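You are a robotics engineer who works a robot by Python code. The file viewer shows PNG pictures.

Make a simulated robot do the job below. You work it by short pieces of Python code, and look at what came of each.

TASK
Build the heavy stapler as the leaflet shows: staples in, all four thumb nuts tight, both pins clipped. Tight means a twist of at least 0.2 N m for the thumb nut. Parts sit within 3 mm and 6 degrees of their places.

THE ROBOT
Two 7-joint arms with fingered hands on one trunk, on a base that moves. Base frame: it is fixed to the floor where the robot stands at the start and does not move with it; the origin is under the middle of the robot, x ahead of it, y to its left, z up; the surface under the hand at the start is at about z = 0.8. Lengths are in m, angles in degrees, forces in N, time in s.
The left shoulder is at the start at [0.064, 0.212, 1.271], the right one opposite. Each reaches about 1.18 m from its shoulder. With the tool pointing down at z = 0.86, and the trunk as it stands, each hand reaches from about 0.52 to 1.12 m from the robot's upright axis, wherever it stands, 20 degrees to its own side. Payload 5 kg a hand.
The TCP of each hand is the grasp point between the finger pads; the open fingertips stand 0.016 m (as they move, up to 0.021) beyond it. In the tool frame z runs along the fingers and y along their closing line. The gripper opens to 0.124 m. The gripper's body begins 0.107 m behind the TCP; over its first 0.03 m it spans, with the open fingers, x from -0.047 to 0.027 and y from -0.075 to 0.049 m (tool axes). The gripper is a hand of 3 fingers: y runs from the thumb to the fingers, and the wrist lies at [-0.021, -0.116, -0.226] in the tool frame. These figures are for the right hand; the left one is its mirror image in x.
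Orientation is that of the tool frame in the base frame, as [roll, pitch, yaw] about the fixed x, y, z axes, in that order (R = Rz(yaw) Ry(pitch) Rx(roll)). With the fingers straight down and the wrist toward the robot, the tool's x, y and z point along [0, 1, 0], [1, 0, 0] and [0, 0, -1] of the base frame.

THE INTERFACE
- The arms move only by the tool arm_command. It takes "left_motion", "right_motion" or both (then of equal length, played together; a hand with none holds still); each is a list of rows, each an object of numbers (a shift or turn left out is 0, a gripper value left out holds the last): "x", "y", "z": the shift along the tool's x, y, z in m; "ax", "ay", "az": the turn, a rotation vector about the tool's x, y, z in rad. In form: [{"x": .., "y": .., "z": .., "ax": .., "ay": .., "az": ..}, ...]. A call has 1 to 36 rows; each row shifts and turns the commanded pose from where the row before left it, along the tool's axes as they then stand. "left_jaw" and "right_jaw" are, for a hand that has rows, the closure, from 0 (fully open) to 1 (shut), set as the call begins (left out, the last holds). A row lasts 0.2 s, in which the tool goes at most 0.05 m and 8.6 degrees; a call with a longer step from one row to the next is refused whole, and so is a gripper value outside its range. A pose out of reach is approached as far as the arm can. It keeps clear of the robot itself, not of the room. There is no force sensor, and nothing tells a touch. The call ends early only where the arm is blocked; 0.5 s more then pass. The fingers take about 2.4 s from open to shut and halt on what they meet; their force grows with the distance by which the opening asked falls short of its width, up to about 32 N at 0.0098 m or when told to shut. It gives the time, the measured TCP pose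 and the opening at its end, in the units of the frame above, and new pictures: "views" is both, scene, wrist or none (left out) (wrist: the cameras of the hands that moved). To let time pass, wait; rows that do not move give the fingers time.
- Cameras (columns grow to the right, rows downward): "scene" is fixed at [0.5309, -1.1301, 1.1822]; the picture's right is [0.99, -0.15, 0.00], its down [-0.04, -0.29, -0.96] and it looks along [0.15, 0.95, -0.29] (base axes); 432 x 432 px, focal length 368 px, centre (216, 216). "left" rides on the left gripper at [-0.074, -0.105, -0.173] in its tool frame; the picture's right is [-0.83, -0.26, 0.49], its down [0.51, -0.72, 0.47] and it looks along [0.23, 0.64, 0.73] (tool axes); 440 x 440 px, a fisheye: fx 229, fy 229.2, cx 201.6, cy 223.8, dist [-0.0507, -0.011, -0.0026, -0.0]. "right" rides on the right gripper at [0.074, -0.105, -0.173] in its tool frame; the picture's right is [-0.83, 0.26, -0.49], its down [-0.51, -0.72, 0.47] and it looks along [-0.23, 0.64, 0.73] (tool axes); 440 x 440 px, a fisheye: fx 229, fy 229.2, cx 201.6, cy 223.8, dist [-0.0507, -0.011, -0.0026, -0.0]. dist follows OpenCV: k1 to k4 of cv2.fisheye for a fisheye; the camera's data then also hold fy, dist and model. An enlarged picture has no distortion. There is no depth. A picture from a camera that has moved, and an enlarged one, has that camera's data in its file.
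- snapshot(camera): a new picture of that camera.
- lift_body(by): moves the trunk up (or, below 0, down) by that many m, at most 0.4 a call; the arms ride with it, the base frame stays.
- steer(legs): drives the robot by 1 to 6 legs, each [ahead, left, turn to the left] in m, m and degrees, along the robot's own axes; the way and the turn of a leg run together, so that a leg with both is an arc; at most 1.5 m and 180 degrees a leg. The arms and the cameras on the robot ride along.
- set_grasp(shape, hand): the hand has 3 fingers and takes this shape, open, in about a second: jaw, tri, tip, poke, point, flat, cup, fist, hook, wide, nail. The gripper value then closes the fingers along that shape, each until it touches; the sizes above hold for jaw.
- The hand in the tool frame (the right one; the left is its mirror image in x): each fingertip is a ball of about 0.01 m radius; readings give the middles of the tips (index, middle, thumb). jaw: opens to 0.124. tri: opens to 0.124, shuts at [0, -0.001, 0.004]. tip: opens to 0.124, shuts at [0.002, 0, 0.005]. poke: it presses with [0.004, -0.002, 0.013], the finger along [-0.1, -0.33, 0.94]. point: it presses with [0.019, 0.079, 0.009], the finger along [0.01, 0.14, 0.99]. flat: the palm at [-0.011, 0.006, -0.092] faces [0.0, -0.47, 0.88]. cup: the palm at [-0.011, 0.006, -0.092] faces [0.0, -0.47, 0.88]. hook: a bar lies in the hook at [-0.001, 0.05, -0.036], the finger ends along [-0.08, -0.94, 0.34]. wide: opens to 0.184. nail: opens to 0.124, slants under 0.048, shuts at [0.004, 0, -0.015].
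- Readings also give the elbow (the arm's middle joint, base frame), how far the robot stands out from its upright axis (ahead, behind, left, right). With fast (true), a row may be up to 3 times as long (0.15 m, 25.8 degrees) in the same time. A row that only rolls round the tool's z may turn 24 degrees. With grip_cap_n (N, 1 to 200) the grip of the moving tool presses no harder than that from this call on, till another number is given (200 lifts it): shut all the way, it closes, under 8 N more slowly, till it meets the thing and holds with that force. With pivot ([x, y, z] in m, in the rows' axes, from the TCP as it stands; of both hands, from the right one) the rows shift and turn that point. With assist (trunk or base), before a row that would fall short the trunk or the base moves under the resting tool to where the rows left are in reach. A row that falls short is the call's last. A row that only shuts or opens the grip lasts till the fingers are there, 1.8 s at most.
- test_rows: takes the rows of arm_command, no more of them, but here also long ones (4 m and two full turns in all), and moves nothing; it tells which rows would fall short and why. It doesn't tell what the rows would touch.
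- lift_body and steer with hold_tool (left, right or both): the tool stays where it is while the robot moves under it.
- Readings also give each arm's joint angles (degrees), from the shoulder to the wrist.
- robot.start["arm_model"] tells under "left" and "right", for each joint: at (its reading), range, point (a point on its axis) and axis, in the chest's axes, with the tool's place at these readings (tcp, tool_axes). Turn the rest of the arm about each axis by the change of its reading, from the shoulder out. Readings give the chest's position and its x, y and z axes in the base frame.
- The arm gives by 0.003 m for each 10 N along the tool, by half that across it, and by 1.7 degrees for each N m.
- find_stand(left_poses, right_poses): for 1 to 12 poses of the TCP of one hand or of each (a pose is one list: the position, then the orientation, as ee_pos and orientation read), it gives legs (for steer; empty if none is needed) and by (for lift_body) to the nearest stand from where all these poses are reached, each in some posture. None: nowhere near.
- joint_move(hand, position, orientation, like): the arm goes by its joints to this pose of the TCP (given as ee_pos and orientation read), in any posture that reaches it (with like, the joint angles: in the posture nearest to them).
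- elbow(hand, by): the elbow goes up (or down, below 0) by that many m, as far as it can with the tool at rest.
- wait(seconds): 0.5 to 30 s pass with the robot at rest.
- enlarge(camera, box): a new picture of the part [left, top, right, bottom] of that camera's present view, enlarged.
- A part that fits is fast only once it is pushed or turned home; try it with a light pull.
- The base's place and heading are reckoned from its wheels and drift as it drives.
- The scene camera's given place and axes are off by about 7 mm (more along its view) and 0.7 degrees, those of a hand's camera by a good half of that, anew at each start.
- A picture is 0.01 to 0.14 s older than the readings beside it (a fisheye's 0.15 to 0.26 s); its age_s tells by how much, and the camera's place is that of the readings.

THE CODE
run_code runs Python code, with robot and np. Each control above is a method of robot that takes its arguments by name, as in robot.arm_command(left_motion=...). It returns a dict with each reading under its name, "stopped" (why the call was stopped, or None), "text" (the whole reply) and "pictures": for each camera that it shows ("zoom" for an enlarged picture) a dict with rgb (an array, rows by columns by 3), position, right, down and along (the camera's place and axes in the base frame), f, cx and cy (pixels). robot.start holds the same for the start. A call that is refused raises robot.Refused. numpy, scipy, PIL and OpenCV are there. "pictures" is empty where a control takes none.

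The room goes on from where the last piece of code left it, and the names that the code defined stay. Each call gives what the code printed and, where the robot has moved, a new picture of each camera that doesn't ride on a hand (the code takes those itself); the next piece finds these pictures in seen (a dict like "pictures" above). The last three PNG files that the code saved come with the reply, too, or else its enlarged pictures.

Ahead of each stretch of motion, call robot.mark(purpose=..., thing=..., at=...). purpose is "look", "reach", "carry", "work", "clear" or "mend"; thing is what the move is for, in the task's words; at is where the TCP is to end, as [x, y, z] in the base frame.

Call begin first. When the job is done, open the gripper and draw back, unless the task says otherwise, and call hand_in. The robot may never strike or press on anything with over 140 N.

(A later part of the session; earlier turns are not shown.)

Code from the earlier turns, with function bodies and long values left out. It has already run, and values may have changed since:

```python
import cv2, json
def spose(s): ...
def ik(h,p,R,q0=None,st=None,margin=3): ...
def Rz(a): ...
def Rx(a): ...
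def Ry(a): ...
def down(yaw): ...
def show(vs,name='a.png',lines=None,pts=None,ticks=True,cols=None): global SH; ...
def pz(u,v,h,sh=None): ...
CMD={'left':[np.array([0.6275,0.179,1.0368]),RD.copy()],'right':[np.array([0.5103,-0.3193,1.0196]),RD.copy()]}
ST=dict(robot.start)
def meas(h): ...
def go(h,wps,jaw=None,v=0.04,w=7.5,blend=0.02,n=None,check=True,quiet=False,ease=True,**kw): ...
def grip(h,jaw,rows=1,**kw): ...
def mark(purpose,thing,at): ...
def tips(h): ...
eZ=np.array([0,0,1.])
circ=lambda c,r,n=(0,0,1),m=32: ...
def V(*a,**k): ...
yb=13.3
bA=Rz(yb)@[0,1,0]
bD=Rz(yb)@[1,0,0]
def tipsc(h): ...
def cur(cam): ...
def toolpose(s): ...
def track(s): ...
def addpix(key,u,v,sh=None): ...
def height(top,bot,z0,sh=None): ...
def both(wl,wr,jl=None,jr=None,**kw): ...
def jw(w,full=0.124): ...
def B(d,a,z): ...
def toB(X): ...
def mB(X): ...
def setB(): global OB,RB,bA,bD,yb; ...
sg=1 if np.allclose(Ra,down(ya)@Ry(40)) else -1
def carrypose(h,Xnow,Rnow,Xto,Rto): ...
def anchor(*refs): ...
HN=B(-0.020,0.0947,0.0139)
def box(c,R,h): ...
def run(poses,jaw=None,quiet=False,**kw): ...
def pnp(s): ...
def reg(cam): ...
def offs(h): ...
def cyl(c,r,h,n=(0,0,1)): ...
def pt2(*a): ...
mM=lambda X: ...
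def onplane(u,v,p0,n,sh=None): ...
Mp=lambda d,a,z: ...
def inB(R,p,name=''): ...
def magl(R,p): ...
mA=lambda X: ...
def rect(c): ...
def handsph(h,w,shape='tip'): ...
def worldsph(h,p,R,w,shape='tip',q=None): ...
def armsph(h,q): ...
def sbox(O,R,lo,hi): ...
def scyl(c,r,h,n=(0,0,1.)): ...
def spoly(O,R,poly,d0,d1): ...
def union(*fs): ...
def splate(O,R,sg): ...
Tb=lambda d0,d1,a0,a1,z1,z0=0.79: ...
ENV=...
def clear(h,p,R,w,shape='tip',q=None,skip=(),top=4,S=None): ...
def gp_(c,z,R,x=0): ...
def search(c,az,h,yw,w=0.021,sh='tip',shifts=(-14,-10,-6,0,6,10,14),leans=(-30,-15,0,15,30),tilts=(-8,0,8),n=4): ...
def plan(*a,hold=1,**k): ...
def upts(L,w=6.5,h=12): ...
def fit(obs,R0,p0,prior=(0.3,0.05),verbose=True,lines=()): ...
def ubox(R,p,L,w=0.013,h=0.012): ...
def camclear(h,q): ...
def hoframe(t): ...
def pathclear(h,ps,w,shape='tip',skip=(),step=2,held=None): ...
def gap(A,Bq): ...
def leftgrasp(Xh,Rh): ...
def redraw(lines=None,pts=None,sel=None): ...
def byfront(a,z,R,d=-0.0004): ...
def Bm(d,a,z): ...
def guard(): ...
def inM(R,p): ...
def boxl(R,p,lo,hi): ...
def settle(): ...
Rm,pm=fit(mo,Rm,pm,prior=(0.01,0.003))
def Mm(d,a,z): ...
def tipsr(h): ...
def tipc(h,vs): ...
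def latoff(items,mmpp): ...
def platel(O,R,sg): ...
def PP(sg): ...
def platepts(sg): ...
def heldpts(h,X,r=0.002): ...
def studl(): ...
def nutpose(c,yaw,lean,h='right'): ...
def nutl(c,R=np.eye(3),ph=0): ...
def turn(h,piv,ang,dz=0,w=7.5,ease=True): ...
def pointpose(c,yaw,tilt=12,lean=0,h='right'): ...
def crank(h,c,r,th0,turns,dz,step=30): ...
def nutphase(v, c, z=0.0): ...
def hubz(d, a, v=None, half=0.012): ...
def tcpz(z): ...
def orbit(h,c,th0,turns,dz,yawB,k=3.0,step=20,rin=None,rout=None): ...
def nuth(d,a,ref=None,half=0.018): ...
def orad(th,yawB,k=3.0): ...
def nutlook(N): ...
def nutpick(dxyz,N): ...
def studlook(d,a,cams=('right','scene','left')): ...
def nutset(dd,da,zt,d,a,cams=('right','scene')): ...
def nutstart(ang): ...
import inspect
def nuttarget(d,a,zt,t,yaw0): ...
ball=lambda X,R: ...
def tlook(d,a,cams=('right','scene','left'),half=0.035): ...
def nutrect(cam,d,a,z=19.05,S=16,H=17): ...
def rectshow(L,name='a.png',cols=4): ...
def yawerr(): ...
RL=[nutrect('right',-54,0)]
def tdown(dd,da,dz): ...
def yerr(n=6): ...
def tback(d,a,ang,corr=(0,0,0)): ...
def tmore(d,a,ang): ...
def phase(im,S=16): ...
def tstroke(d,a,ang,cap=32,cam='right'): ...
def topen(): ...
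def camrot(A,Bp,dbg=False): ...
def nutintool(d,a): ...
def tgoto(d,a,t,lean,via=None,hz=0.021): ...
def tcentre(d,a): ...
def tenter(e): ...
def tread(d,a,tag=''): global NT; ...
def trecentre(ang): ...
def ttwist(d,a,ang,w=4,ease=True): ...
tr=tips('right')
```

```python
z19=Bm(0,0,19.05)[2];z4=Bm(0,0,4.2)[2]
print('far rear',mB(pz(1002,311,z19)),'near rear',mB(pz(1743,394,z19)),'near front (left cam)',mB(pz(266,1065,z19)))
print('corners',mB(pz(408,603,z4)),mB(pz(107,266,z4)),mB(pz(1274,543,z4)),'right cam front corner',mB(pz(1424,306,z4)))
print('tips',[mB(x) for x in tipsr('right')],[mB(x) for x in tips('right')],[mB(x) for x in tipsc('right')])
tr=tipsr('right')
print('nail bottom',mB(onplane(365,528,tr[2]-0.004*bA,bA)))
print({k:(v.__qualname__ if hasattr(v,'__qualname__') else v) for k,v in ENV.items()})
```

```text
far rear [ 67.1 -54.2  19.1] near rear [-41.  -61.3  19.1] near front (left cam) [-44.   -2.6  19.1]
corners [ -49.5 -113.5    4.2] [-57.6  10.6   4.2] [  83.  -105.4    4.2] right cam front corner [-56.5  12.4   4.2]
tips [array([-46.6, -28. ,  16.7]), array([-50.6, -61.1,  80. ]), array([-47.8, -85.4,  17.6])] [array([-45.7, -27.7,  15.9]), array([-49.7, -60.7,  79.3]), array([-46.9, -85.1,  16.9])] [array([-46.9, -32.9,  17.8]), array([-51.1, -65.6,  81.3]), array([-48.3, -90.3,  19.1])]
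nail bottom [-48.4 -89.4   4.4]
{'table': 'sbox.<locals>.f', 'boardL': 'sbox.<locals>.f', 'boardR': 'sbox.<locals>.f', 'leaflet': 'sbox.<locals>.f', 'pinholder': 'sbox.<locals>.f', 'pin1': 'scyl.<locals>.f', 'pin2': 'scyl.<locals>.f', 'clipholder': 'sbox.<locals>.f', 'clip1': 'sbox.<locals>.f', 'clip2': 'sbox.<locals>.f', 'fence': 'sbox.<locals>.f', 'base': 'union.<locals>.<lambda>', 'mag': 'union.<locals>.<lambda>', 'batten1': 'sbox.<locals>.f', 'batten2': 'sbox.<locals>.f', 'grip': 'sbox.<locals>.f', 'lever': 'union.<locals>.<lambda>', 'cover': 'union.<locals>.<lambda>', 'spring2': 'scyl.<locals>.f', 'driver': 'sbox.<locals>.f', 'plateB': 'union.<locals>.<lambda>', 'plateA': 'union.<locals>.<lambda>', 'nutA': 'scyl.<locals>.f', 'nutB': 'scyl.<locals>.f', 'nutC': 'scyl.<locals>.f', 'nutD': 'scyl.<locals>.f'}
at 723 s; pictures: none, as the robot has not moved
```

```python
STAP=['base','mag','cover','spring2','driver','plateB','plateA','nutA','nutB','nutC','nutD']
def moveB(dyaw,ref_old,ref_new):
    """the stapler turned by dyaw and its point ref_old (B mm) now lies at ref_new (old B mm)"""
    global OB,RB,bD,bA,yb,pm,Rm,HN
    D=Rz(dyaw);Xo,Xn=Bm(*ref_old),Bm(*ref_new);f=lambda X:Xn+(X-Xo)@D.T
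    for k in STAP:
        if k in ENV: ENV[k]=(lambda g:(lambda X:g(Xo+(X-Xn)@D)))(ENV[k])
    OB=f(OB);RB=D@RB;bD=D@bD;bA=D@bA;yb+=dyaw;pm=f(pm);Rm=D@Rm;HN=f(HN)
moveB(3.7,(0.1,-58,0),(13.05,-57.75,0));print(OB,yb)
def tread(d,a,tag='',st=True):
    global NT
    if st: settle()
    im=nutrect('right',d,a);RL.append(im);f=np.array(ST['right_fingertips'])*1000;ph=phase(im)
    p,R=toolpose(cur('right'));X=Bm(d+ph[1][0]/16,a-ph[1][1]/16,16);NT=((X-p)@R*1000)
    t=(np.degrees(np.arctan2(CMD['right'][1][1,1],CMD['right'][1][0,1]))-yb-90)
    print(tag,'t %.0f'%t,'phase',ph[0],ph[2],'idx',f[0],'th',f[2],'rot',yawerr(),'shift(tool)',((meas('right')[0]-CMD['right'][0])@R*1000).round(1),'nut(tool)',NT.round(1))
    return ph[0]
tread(-54,-58,'open',st=False)
print([nuth(d,a)[1:] for d,a in[(54.2,0),(54.2,-58)]])
show([V('scene',Bm(-54,-58,20),0.04,640),V('scene',Bm(54,-58,20),0.04,640),V('right',Bm(-54,-58,20),0.04,640)],'a.png',lines=nutl(Bm(-54,-58,19.05))+nutl(Bm(-54,0,19.05))+nutl(Bm(54.2,-58,19.05))+nutl(Bm(54.2,0,19.05)),pts=tipsr('right')[[0,2]])
```

```text
[ 0.6006 -0.1373  0.8183] 16.467496839844767
open t -6 phase 11.9 -107 idx [ 0.8 28.7  5.4] th [ -0.2 -28.7   4.3] rot [0.27 0.15 0.11] shift(tool) [-0.6  5.2  2.3] nut(tool) [-5.5 -4.3  7.5]
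[(16.0, 17.75), (17.9, 20.0)]
at 723 s; pictures: a.png
```

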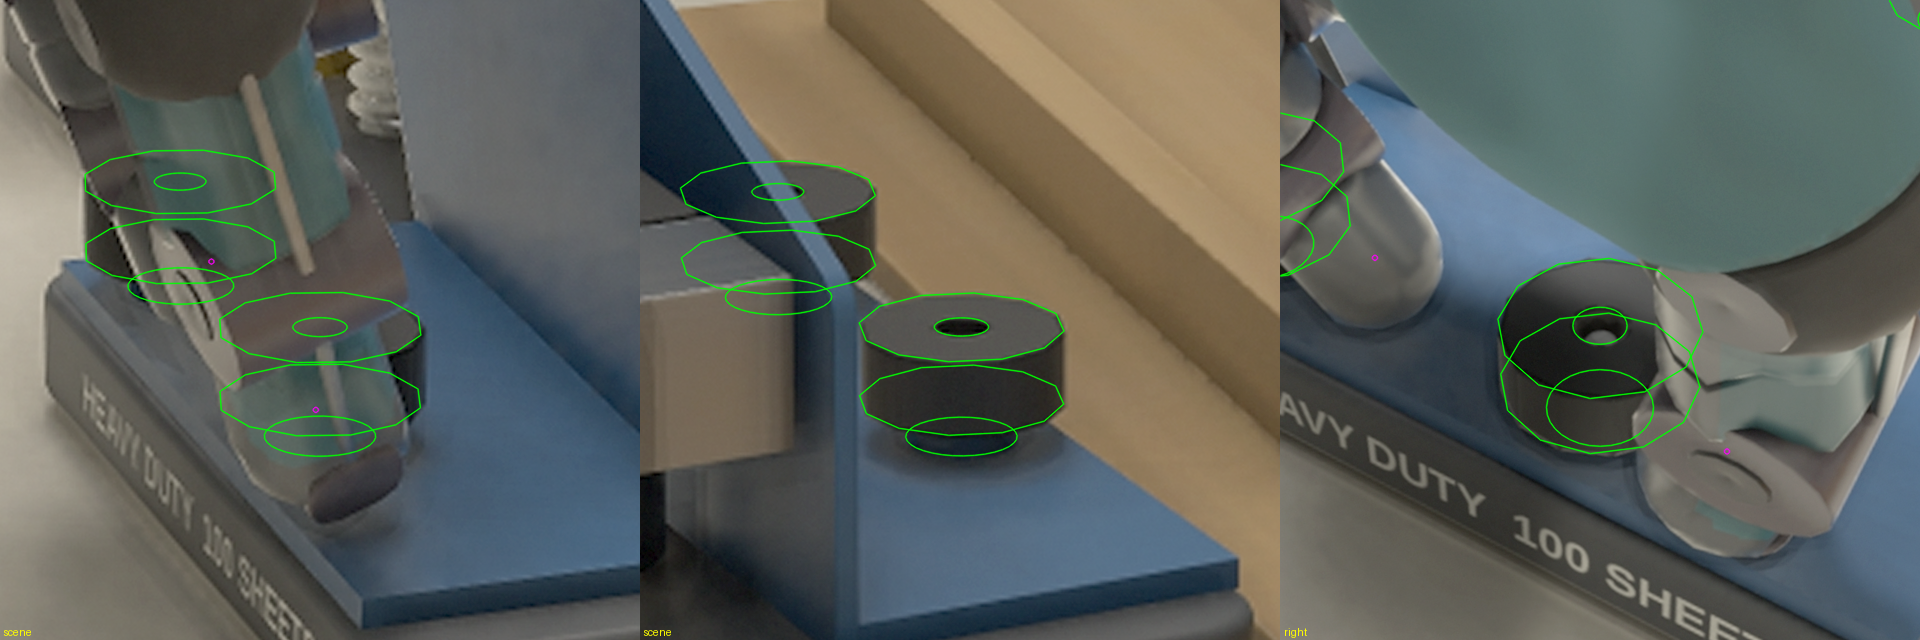

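```python
WANT=np.array([0.6,-2.0,5.4])
def tshift():
    p,R=CMD['right'];e=R@(NT-WANT)/1000
    go('right',[(p+e,None,0.005)],blend=0,quiet=True)
def pinchstate():
    f=np.array(ST['right_fingertips'])*1000;p,R=meas('right')
    return np.linalg.norm((f[0]-f[2])[:2]),(f[0][0]+f[2][0])/2,((p-CMD['right'][0])*1000),yawerr()[2]
def tcreep(d,a,steps,step=5,lagstop=0.62):
    D0,m0,s0,y0=pinchstate();piv=CMD['right'][0]+CMD['right'][1]@(NT/1000);mark('work','thumb nut',CMD['right'][0]);x0=NT[0]
    for i in range(steps):
        run({'right':turn('right',piv,-step,w=step/2+0.01,ease=False)},quiet=True);tread(d,a,'step')
        D,m,s,y=pinchstate();off=m-NT[0];print('   tips apart %.1f  off-centre %.1f  lag %.2f'%(D,off,y-y0))
        if D<35.5 or abs(off)>2.8 or y-y0>lagstop: break
mark('reach','thumb nut',CMD['right'][0]+0.006*bD)
tshift();tread(-54,-58,'open')
grip('right',1,grip_cap_n=32,quiet=True);tread(-54,-58,'shut');print(pinchstate())
```

```text
open t -6 phase 11.0 -145 idx [ 1.6 28.2  4.9] th [ -0.2 -28.7   4.3] rot [ 0.27  0.15 -0.09] shift(tool) [-1.6  5.8  1.2] nut(tool) [ 2.1 -1.8  5.8]
shut t -6 phase 9.3 -103 idx [ 2.2 16.3  4.4] th [ -0.1 -22.1   3.4] rot [ 0.27  0.15 -0.19] shift(tool) [-1.8  5.9  1.1] nut(tool) [ 3.  -2.6  4.8]
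(np.float64(38.468818541774844), np.float64(1.05), array([ 0.9554,  6.1949, -0.5583]), np.float64(-0.19))
at 727 s; pictures: scene, 5571_zoom.png, 5578_zoom.png, 5579_zoom.png
```

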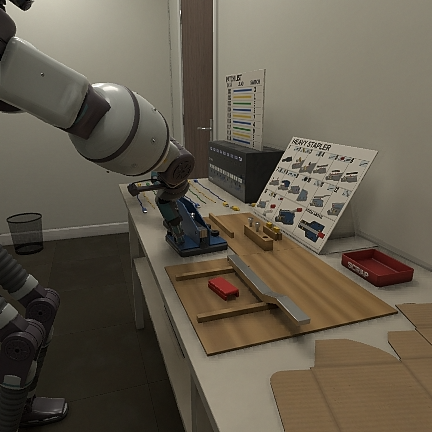

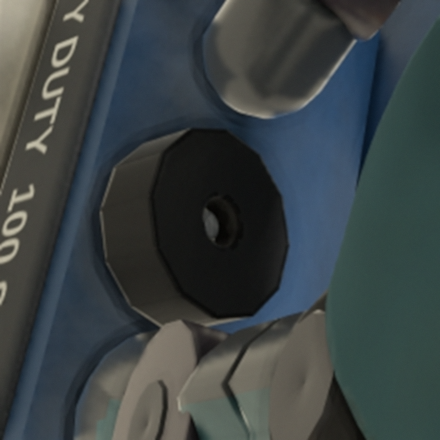

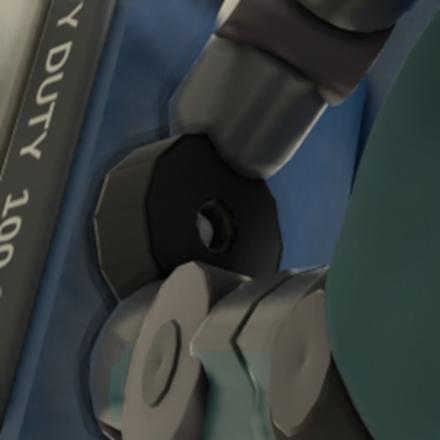

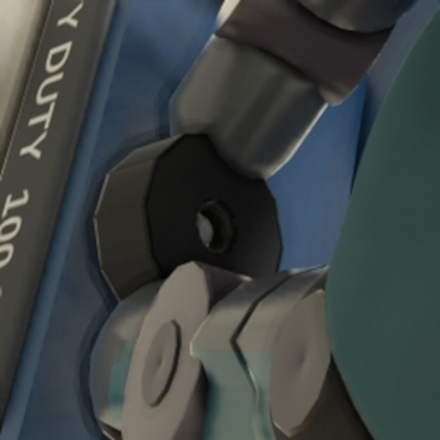

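```python
tcreep(-54,-58,4)
rectshow([cv2.resize(x,(400,400)) for x in RL[-4:]],'a.png')
```

```text
step t -11 phase 19.8 -103 idx [ 6.1 15.9  4.6] th [ -0.8 -22.3   3.4] rot [ 0.4  -0.16  0.04] shift(tool) [-2.5  4.3  0.6] nut(tool) [ 1.8 -2.4  5.8]
   tips apart 38.8  off-centre 0.8  lag 0.23
step t -16 phase 26.9 -69 idx [3.5 6.9 2.9] th [ -1.6 -12.    1.3] rot [ 0.78 -0.39  0.24] shift(tool) [-4.   8.3 -5.3] nut(tool) [ 4.9 -5.2 11.3]
   tips apart 19.6  off-centre -4.0  lag 0.43
at 730 s; pictures: scene, a.png
```

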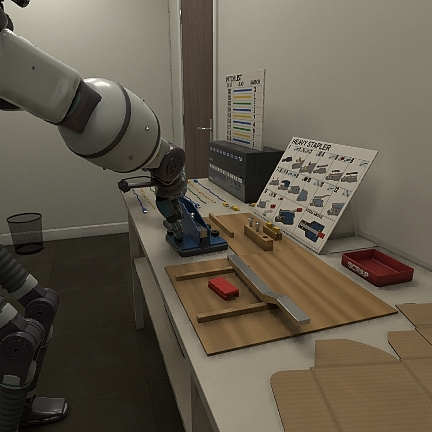

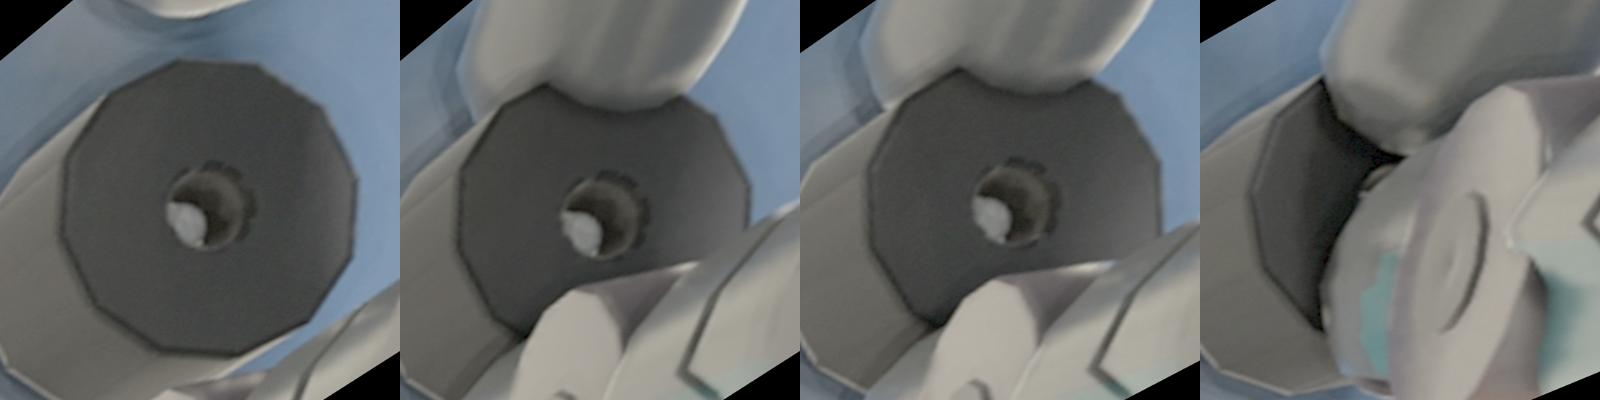

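```python
mark('mend','thumb nut',CMD['right'][0]+0.012*eZ)
go('right',[(CMD['right'][0]+0.012*eZ,None,0.012)],blend=0,quiet=True,hold=0) if False else run({'right':[(CMD['right'][0]+0.008*eZ,CMD['right'][1]),(CMD['right'][0]+0.012*eZ,CMD['right'][1])]},{'right':jw(0.034)},quiet=True)
tread(-54,-58,'open');print([nuth(d,a)[1:] for d,a in[(-54,0),(-54,-58),(54.2,-58)]])
def tpose(d,a,t,lean,zc=15.3,tilt=-2.5):
    R=down(yb+90+t)@Ry(sg*lean)@Rx(tilt);return Bm(d,a,zc)-R@np.array([0.0006,-0.002,0.0042]),R
q0=ST['right_joint angles']
for (d,a,cands) in [(-54,-58,[(20,6),(10,6),(0,6),(-10,6),(-30,20),(-45,20),(-30,28),(-45,28),(-55,28)]),(54.2,-58,[(15,-5),(0,-5),(-15,-5),(30,-18),(45,-18),(45,-25),(55,-25)]),(54.2,0,[(15,-5),(0,-5),(-15,-5),(30,-18),(45,-18),(45,-25),(55,-25)])]:
    for t,ln in cands:
        p,R=tpose(d,a,t,ln);q,e,an=ik('right',p,R,q0)
        print(d,a,t,ln,np.round(q),round(e,1),camclear('right',q),clear('right',p,R,0.024,q=q,skip=('base','nutA' if d<0 else ('nutD' if a<0 else 'nutC')),top=3))
```

```text
open t -16 phase 23.5 -131 idx [ 1.3 26.9  5.4] th [ -0.1 -27.8   4.7] rot [ 0.19  0.   -0.32] shift(tool) [-1.3  2.7  1.9] nut(tool) [ 5.6 -1.1 16.8]
[(17.7, 19.75), (22.2, 25.95), (17.9, 20.0)]
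-54 -58 20 6 [ 102.   58. -101.  104.  121.  -63.  -97.] 0.0 43 [(1.7, 'plateA'), (9.6, 'nutB'), (18.6, 'mag')]
-54 -58 10 6 [ 101.   61. -100.  107.  119.  -57.  -88.] 0.0 48 [(1.7, 'plateA'), (6.6, 'nutB'), (20.9, 'table')]
-54 -58 0 6 [ 102.   63. -101.  110.  116.  -50.  -79.] 0.0 54 [(1.7, 'plateA'), (5.1, 'nutB'), (20.9, 'table')]
-54 -58 -10 6 [ 99.  65. -99. 113. 110. -44. -68.] 0.0 59 [(1.7, 'plateA'), (5.4, 'nutB'), (15.9, 'spring2')]
-54 -58 -30 20 [ 94.  71. -99. 126.  61. -28. -20.] 0.0 82 [(1.8, 'plateA'), (7.6, 'nutB'), (15.8, 'spring2')]
-54 -58 -45 20 [ 91.  70. -97. 129.  36. -36.  12.] 0.0 91 [(1.2, 'plateA'), (9.1, 'spring2'), (10.7, 'cover')]
-54 -58 -30 28 [ 90.  72. -97. 129.  41. -28.  -9.] 0.0 87 [(1.9, 'plateA'), (5.6, 'nutB'), (20.8, 'cover')]
-54 -58 -45 28 [ 83.  70. -91. 132.  22. -41.  17.] 0.0 93 [(2.0, 'plateA'), (11.4, 'nutB'), (12.3, 'cover')]
-54 -58 -55 28 [ 82.  68. -91. 134.  15. -51.  29.] 0.0 97 [(1.0, 'plateA'), (7.2, 'cover'), (7.4, 'mag')]
54.2 -58 15 -5 [102.  43. -97.  82. 124. -75. -90.] 0.0 21 [(1.6, 'plateB'), (6.7, 'nutC'), (20.7, 'boardL')]
54.2 -58 0 -5 [102.  47. -98.  87. 124. -65. -79.] 0.0 32 [(1.6, 'plateB'), (5.1, 'nutC'), (20.8, 'table')]
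54.2 -58 -15 -5 [ 98.  51. -94.  92. 118. -56. -64.] 0.0 47 [(1.6, 'plateB'), (7.4, 'nutC'), (20.8, 'table')]
54.2 -58 30 -18 [ 104.   32. -103.   70.  125.  -92.  -96.] 0.0 1 [(1.5, 'plateB'), (8.7, 'nutC'), (18.2, 'cover')]
54.2 -58 45 -18 [ 108.   28. -110.   70.  124.  -96. -107.] 0.0 12 [(1.8, 'plateB'), (8.8, 'cover'), (9.7, 'mag')]
54.2 -58 45 -25 [ 109.   24. -113.   66.  126. -100. -105.] 0.0 6 [(1.7, 'plateB'), (11.4, 'mag'), (11.5, 'cover')]
54.2 -58 55 -25 [ 110.   22. -117.   67.  124. -101. -112.] 0.0 15 [(-0.8, 'plateB'), (5.5, 'cover'), (6.2, 'mag')]
54.2 0 15 -5 [101.  40. -97.  86. 123. -71. -85.] 0.0 23 [(1.6, 'plateB'), (9.4, 'nutD'), (20.8, 'table')]
54.2 0 0 -5 [101.  44. -98.  90. 122. -61. -73.] 0.0 37 [(1.6, 'plateB'), (7.0, 'nutD'), (20.8, 'table')]
54.2 0 -15 -5 [100.  48. -97.  96. 116. -51. -58.] 0.0 53 [(1.6, 'plateB'), (7.8, 'nutD'), (20.8, 'table')]
54.2 0 30 -18 [ 103.   29. -101.   73.  125.  -90.  -91.] 0.0 -1 [(1.5, 'plateB'), (16.4, 'nutD'), (18.2, 'mag')]
54.2 0 45 -18 [ 107.   25. -108.   72.  124.  -94. -102.] 0.0 7 [(1.8, 'plateB'), (9.2, 'cover'), (9.7, 'mag')]
54.2 0 45 -25 [ 108.   21. -111.   68.  126.  -98. -100.] 0.0 0 [(1.7, 'plateB'), (11.4, 'mag'), (11.8, 'cover')]
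54.2 0 55 -25 [ 110.   19. -115.   69.  125. -100. -107.] 0.0 8 [(-0.8, 'plateB'), (5.8, 'cover'), (6.2, 'mag')]
at 731 s; pictures: scene, 5605_zoom.png, 5607_zoom.png, 5609_zoom.png
```

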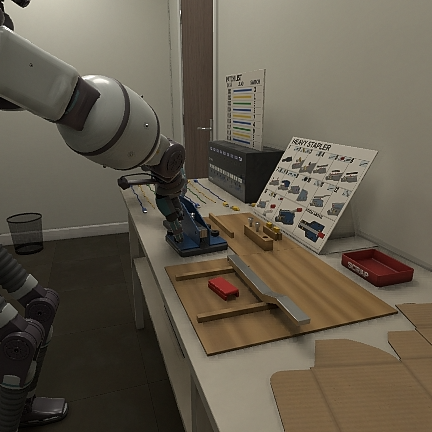

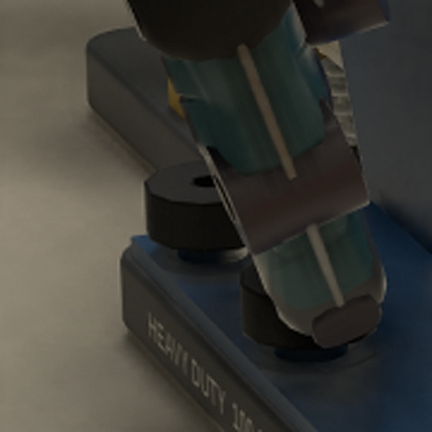

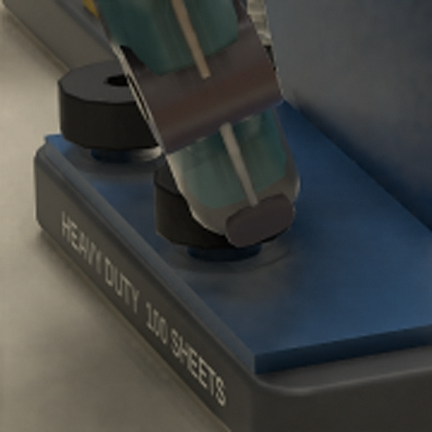

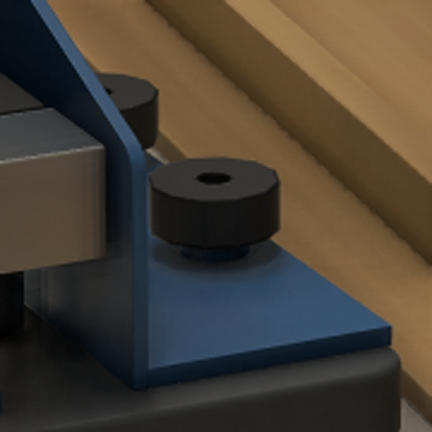

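```python
err=meas('right')[0]-CMD['right'][0];print(err)
p,R=tpose(-54,-58,-26,28);p=p-err
mark('reach','thumb nut',p)
ps=plan('right',[(p+0.009*eZ,R,0.02),(p+0.004*eZ,R,0.005)],0.04,6,0.002,None);_=pathclear('right',ps,0.034,step=1)
run({'right':ps});tread(-54,-58,'open');reg('right')
tr=tipsr('right');print([mB(x) for x in tr[[0,2]]],[mB(x) for x in tips('right')[[0,2]]])
def balls(tr): return [circ(tr[0],0.009,bA),circ(tr[2],0.0105,bA)]
show([V('scene',Bm(-56,-62,18),0.03,640,g=0.7),V('right',Bm(-54,-58,18),0.04,640,g=0.7),V('left',Bm(-54,-50,18),0.04,640,g=0.7)],'a.png',lines=nutl(Bm(-54,-58,18.95))+balls(tr),pts=tr[[0,2]])
```

```text
[ 0.0017  0.0027 -0.0015]
right 7 rows; ik err 0.0 end q [ 73.  73. -77. 128.  55. -30. -28.] cam 80 [('nutA', (3.3, 5)), ('plateA', (7.2, 5)), ('nutB', (7.4, 5)), ('base', (15.0, 1))]
right t=732.9 cmd [ 0.5624 -0.209   0.8431] meas-cmd mm [ 1.5  5.2 -1.2] deg [ 0.09 -0.01  0.08] w 0.0335 q [105.1, 71.4, -113.5, 128.1, 44.2, -22.1, -11.3]
open t -25 phase 23.9 -104 idx [ 1.3 26.9  5.4] th [ -0.1 -27.8   4.7] rot [ 0.16 -0.13 -0.17] shift(tool) [0.  5.3 1.6] nut(tool) [ 2.3 -5.3  7.4]
right leaf pts 29 true-cmd mm [ 1.4  4.7 -0.5] deg [ 0.19 -0.07  0.03]
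[array([-41.6, -29.8,  20.1]), array([-63.7, -79.8,  19. ])] [array([-41.3, -29.4,  19.4]), array([-63.6, -79.3,  18.4])]
at 733 s; pictures: scene, a.png
```

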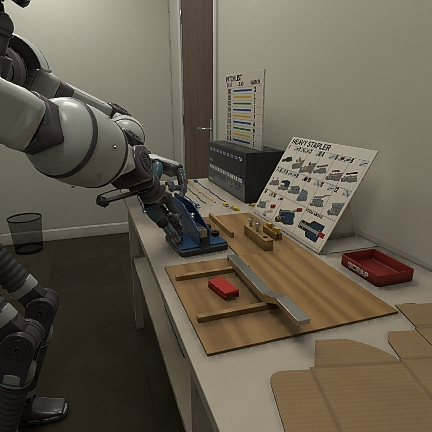

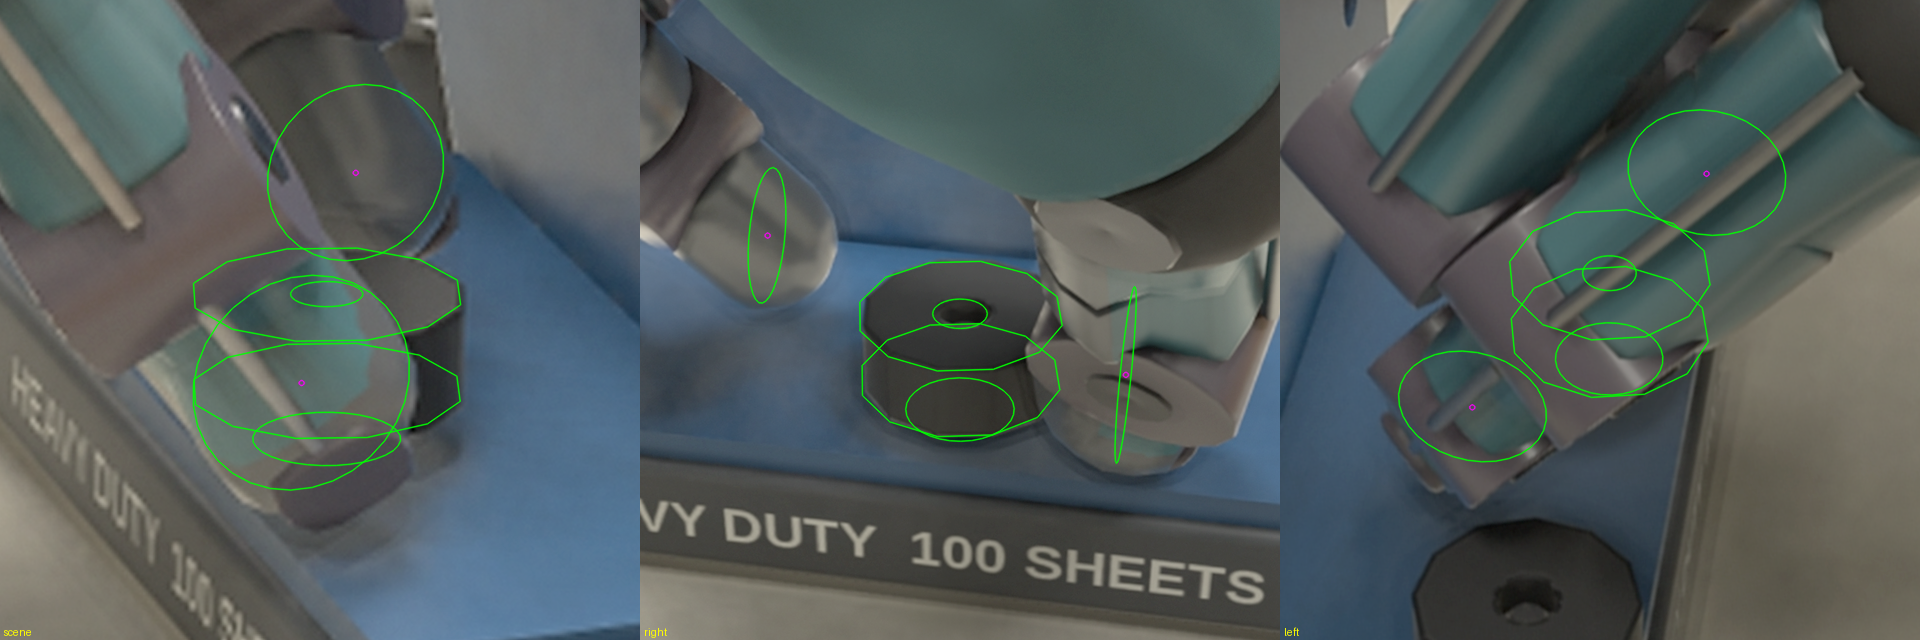

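```python
def wallclear(p,R,w,q=None):
    S=worldsph('right',p,R,w,'tip',q);S=S[(S[:,2]-S[:,3]>Bm(0,0,12)[2])]
    return round(1000*min((ENV[k](S[:,:3])-S[:,3]).min() for k in('plateA','plateB')),1)
for (d,a,lns) in [(-54,-58,(0,3,6,28,35)),(-54,0,(0,3,6)),(54.2,-58,(0,-3,-6)),(54.2,0,(0,-3,-6))]:
    for ln in lns:
        ts=(30,20,10,0,-10,-20,-30) if abs(ln)<20 else (-35,-45,-55,-60)
        print(d,a,'lean',ln,[(t,wallclear(*tpose(d,a,t,ln),0.022),wallclear(*tpose(d,a,t,ln),0.034)) for t in ts])
```

```text
-54 -58 lean 0 [(30, np.float64(4.9), np.float64(2.8)), (20, np.float64(9.6), np.float64(9.4)), (10, np.float64(9.6), np.float64(9.4)), (0, np.float64(9.1), np.float64(9.1)), (-10, np.float64(3.3), np.float64(3.3)), (-20, np.float64(-1.7), np.float64(-1.7)), (-30, np.float64(-6.1), np.float64(-6.1))]
-54 -58 lean 3 [(30, np.float64(6.6), np.float64(4.6)), (20, np.float64(9.7), np.float64(9.4)), (10, np.float64(9.7), np.float64(9.4)), (0, np.float64(9.7), np.float64(9.4)), (-10, np.float64(6.4), np.float64(6.4)), (-20, np.float64(1.0), np.float64(1.0)), (-30, np.float64(-3.7), np.float64(-3.7))]
-54 -58 lean 6 [(30, np.float64(8.4), np.float64(6.3)), (20, np.float64(9.6), np.float64(9.4)), (10, np.float64(9.6), np.float64(9.4)), (0, np.float64(9.6), np.float64(9.4)), (-10, np.float64(8.8), np.float64(8.8)), (-20, np.float64(3.3), np.float64(3.3)), (-30, np.float64(-1.6), np.float64(-1.6))]
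-54 -58 lean 28 [(-35, np.float64(9.5), np.float64(9.7)), (-45, np.float64(6.0), np.float64(5.3)), (-55, np.float64(1.0), np.float64(-0.2)), (-60, np.float64(-1.2), np.float64(-2.7))]
-54 -58 lean 35 [(-35, np.float64(11.7), np.float64(9.1)), (-45, np.float64(10.1), np.float64(6.6)), (-55, np.float64(4.4), np.float64(0.8)), (-60, np.float64(1.7), np.float64(-1.8))]
-54 0 lean 0 [(30, np.float64(0.9), np.float64(-0.6)), (20, np.float64(7.8), np.float64(6.8)), (10, np.float64(9.6), np.float64(9.4)), (0, np.float64(8.5), np.float64(8.5)), (-10, np.float64(2.7), np.float64(2.7)), (-20, np.float64(-2.4), np.float64(-2.4)), (-30, np.float64(-6.6), np.float64(-6.6))]
-54 0 lean 3 [(30, np.float64(3.6), np.float64(2.1)), (20, np.float64(9.7), np.float64(9.4)), (10, np.float64(9.7), np.float64(9.4)), (0, np.float64(9.7), np.float64(9.4)), (-10, np.float64(6.4), np.float64(6.4)), (-20, np.float64(1.0), np.float64(1.0)), (-30, np.float64(-3.7), np.float64(-3.7))]
-54 0 lean 6 [(30, np.float64(6.2), np.float64(4.7)), (20, np.float64(9.6), np.float64(9.4)), (10, np.float64(9.6), np.float64(9.4)), (0, np.float64(9.6), np.float64(9.4)), (-10, np.float64(8.8), np.float64(8.8)), (-20, np.float64(3.3), np.float64(3.3)), (-30, np.float64(-1.6), np.float64(-1.6))]
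54.2 -58 lean 0 [(30, np.float64(-0.4), np.float64(-1.8)), (20, np.float64(5.6), np.float64(4.7)), (10, np.float64(9.6), np.float64(9.4)), (0, np.float64(9.6), np.float64(9.4)), (-10, np.float64(9.6), np.float64(9.4)), (-20, np.float64(9.6), np.float64(9.4)), (-30, np.float64(6.1), np.float64(4.1))]
54.2 -58 lean -3 [(30, np.float64(2.4), np.float64(0.9)), (20, np.float64(8.7), np.float64(7.8)), (10, np.float64(9.6), np.float64(9.3)), (0, np.float64(9.6), np.float64(9.3)), (-10, np.float64(9.6), np.float64(9.3)), (-20, np.float64(9.6), np.float64(9.3)), (-30, np.float64(7.9), np.float64(5.8))]
54.2 -58 lean -6 [(30, np.float64(4.9), np.float64(3.1)), (20, np.float64(9.5), np.float64(9.3)), (10, np.float64(9.5), np.float64(9.3)), (0, np.float64(9.5), np.float64(9.3)), (-10, np.float64(9.5), np.float64(9.3)), (-20, np.float64(9.5), np.float64(9.3)), (-30, np.float64(9.5), np.float64(7.5))]
54.2 0 lean 0 [(30, np.float64(-1.4), np.float64(-2.3)), (20, np.float64(4.5), np.float64(3.9)), (10, np.float64(9.6), np.float64(9.4)), (0, np.float64(9.6), np.float64(9.4)), (-10, np.float64(9.6), np.float64(9.4)), (-20, np.float64(9.1), np.float64(8.2)), (-30, np.float64(2.1), np.float64(0.7))]
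54.2 0 lean -3 [(30, np.float64(1.9), np.float64(0.9)), (20, np.float64(8.1), np.float64(7.5)), (10, np.float64(9.6), np.float64(9.3)), (0, np.float64(9.6), np.float64(9.3)), (-10, np.float64(9.6), np.float64(9.3)), (-20, np.float64(9.6), np.float64(9.3)), (-30, np.float64(4.8), np.float64(3.3))]
54.2 0 lean -6 [(30, np.float64(4.9), np.float64(3.1)), (20, np.float64(9.5), np.float64(9.3)), (10, np.float64(9.5), np.float64(9.3)), (0, np.float64(9.5), np.float64(9.3)), (-10, np.float64(9.5), np.float64(9.3)), (-20, np.float64(9.5), np.float64(9.3)), (-30, np.float64(7.5), np.float64(6.0))]
at 733 s; pictures: none, as the robot has not moved
```

```python
err=meas('right')[0]-CMD['right'][0];err=np.array([0.0015,0.0042,-0.0012])
p,R=tpose(-54,-58,20,2,zc=16.0,tilt=-2);p=p-err
pm1,Rm1=tpose(-54,-58,-4,16,zc=16.0,tilt=-2);pm1=pm1-err
mark('reach','thumb nut',p)
ps=plan('right',[(pm1+0.006*eZ,Rm1,0.02),(p+0.003*eZ,R,0.02)],0.04,7,0.002,None);_=pathclear('right',ps,0.034,step=1)
run({'right':ps});tread(-54,-58,'open');reg('right')
tr=tipsr('right');print([mB(x) for x in tr[[0,2]]],[mB(x) for x in tips('right')[[0,2]]])
def balls(tr,cam='scene'):
    o=spose(cur(cam))[1];return [circ(x,r,(x-o)/np.linalg.norm(x-o)) for x,r in((tr[0],0.009),(tr[2],0.0105))]
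show([V('scene',Bm(-52,-62,16),0.03,800,g=0.7),V('right',Bm(-54,-58,18),0.04,800,g=0.7)],'a.png',lines=nutl(Bm(-54,-58,18.95))+balls(tr),pts=tr[[0,2]])
```

```text
right 11 rows; ik err 0.0 end q [ 85.  57. -77. 103. 111. -76. -89.] cam 19 [('nutA', (3.1, 2)), ('plateA', (6.5, 9)), ('nutB', (7.1, 1)), ('base', (9.5, 9))]
right t=735.8 cmd [ 0.563  -0.2107  0.8427] meas-cmd mm [ 1.9  2.6 -0.9] deg [ 0.58  0.06 -0.05] w 0.0335 q [113.9, 54.4, -116.1, 103.1, 128.2, -60.4, -98.7]
open t 20 phase 26.9 -119 idx [ 1.3 26.9  5.4] th [ -0.1 -27.8   4.7] rot [ 0.44  0.08 -0.15] shift(tool) [-2.8  1.1  1.3] nut(tool) [ 0.9 -2.8  7.4]
right leaf pts 17 true-cmd mm [ 1.1  3.5 -0.9] deg [ 0.41  0.15 -0.06]
[array([-65.1, -31.6,  19.3]), array([-45.1, -82.5,  17.7])] [array([-64.8, -32.6,  19. ]), array([-44.9, -83.5,  17.5])]
at 736 s; pictures: scene, a.png
```

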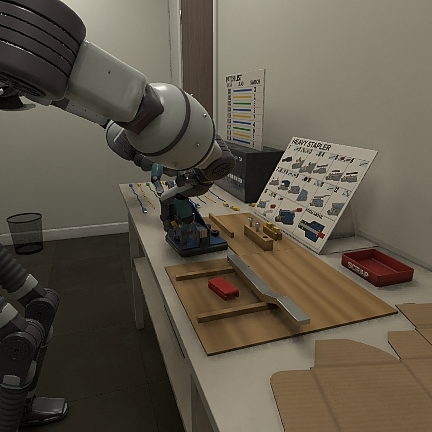

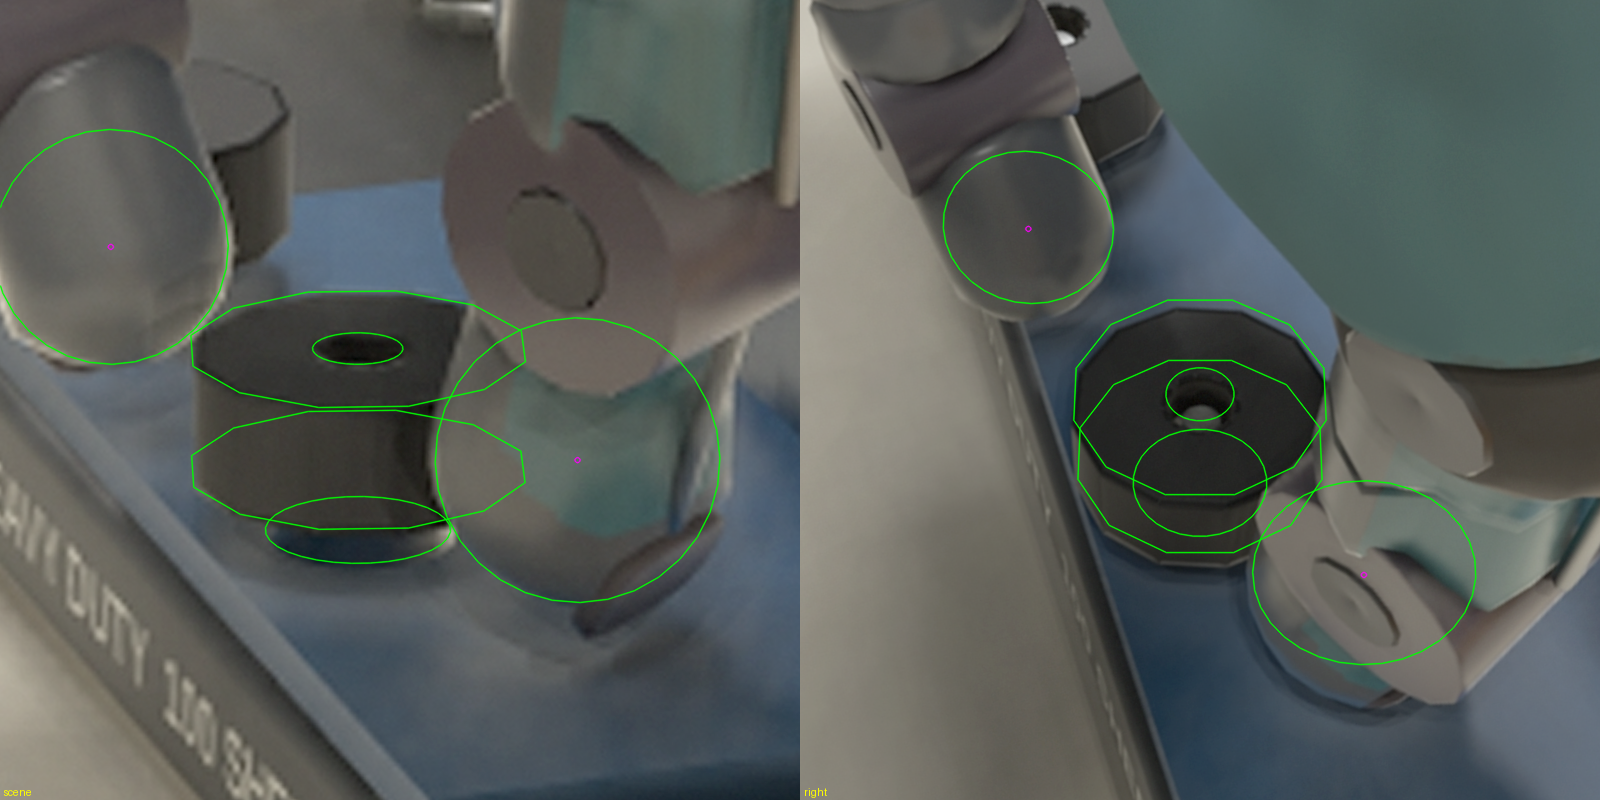

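```python
p,R=CMD['right'];th=tipsc('right')[2];R2=R@Rx(4.5);p2=th+R2@(R.T@(p-th))-0.0006*eZ-0.0004*R[:,1]
print(mB(p2+R2@np.array(ST['right_fingertips'][0])),mB(tipsc('right')[0]))
run({'right':[((p+p2)/2,R@Rx(2.25)),(p2,R2)]},quiet=True)
grip('right',1,grip_cap_n=28,quiet=True);tread(-54,-58,'shut');print(pinchstate(),[mB(x) for x in tips('right')[[0,2]]])
tr=tips('right')
show([V('scene',Bm(-52,-62,16),0.03,800,g=0.7),V('right',Bm(-54,-58,18),0.04,800,g=0.7)],'a.png',lines=nutl(Bm(-54,-58,18.95))+balls(tr),pts=tr[[0,2]])
```

```text
[-66.9 -35.1  15.1] [-67.2 -34.7  20. ]
shut t 20 phase 27.2 -97 idx [ 4.2 15.4  4.9] th [  0.3 -23.    3.1] rot [ 0.3   0.1  -0.16] shift(tool) [-3.8  3.8  1.4] nut(tool) [-0.  -3.9  4.7]
(np.float64(38.59753878163736), np.float64(2.25), array([ 0.9053,  5.2811, -1.444 ]), np.float64(-0.16)) [array([-63.3, -42. ,  14.6]), array([-46.8, -76.7,  18. ])]
at 740 s; pictures: scene, a.png
```

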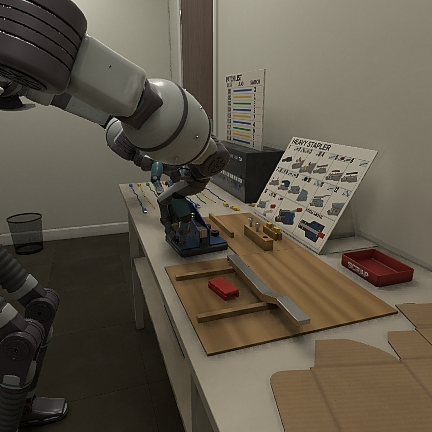

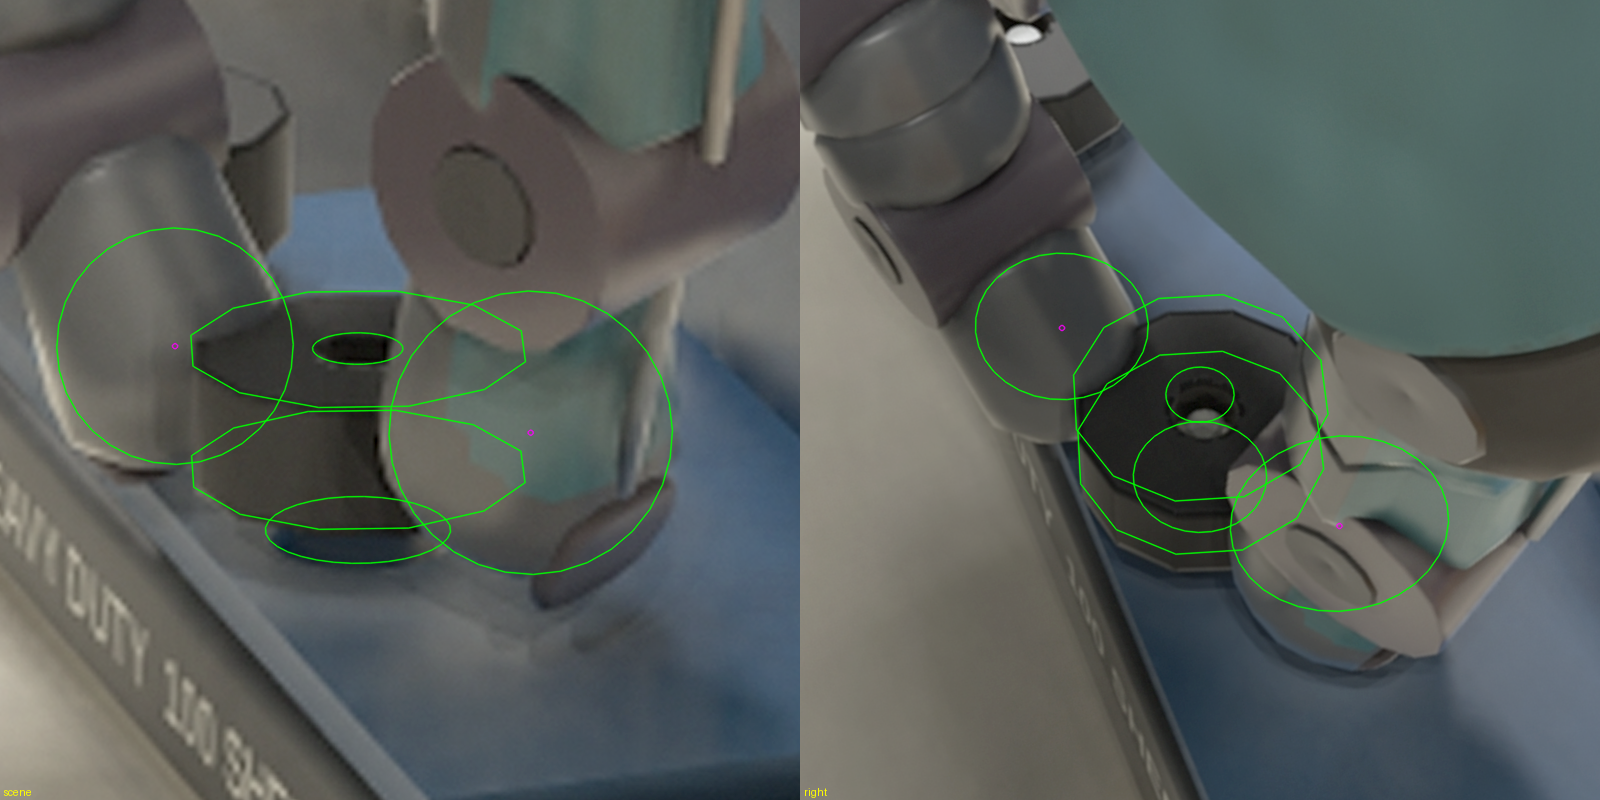

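```python
p,R=CMD['right']
run({'right':[(p-0.0015*eZ-0.0012*R[:,0]-0.001*R[:,1],R)]},quiet=True)
NT=NT+[1.2,1.0,-1.5]
tcreep(-54,-58,5)
rectshow([cv2.resize(x,(380,380)) for x in RL[-5:]],'a.png',cols=5)
```

```text
step t 15 phase 28.5 -42 idx [5.3 1.8 2.1] th [ 8.6 -9.   1.5] rot [0.01 0.36 0.04] shift(tool) [2.  2.9 3.8] nut(tool) [-4.4 -1.   1.2]
   tips apart 11.3  off-centre 11.4  lag 0.09
at 742 s; pictures: scene, a.png
```

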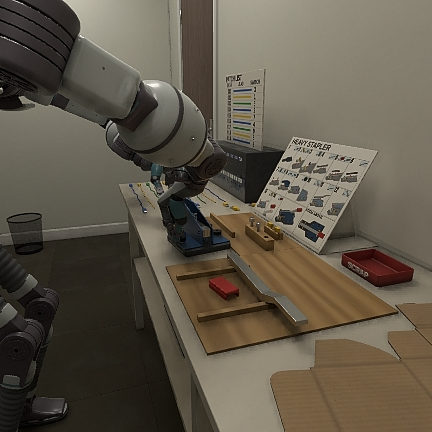

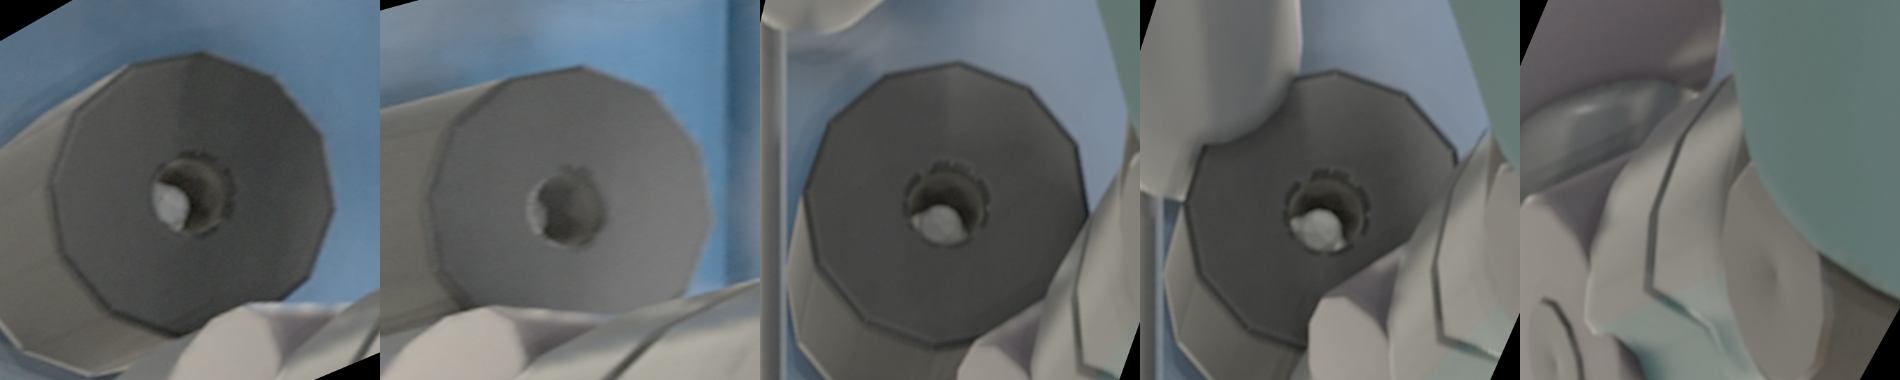

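```python
p,R=CMD['right'];mark('mend','thumb nut',p+0.07*eZ-0.02*bD)
go('right',[(p+0.007*R[:,0]+0.003*eZ,None,0.008),(p+0.012*R[:,0]+0.03*eZ,None,0.015),(p+0.07*eZ-0.03*bD,down(yb+92)@Ry(sg*2),0.03)],blend=0.003,quiet=True)
settle();reg('right');print(ST['left_gripper_width'],meas('left')[0]-CMD['left'][0])
show([V('scene',Bm(-42,-40,15),0.045,640),V('scene',Bm(66,-58,15),0.045,640),V('right',Bm(-46,-30,20),0.07,640),V('left',Bm(-46,-30,20),0.06,640),V('scene',Bm(0,140,60),0.05,640),V('left',Bm(0,130,70),0.05,640)],'a.png')
```

```text
right leaf pts 34 true-cmd mm [ 2.3  5.  -0.6] deg [ 0.28 -0.07 -0.15]
0.0331 [-0.0007 -0.0005  0.0015]
at 744 s; pictures: scene, a.png
```

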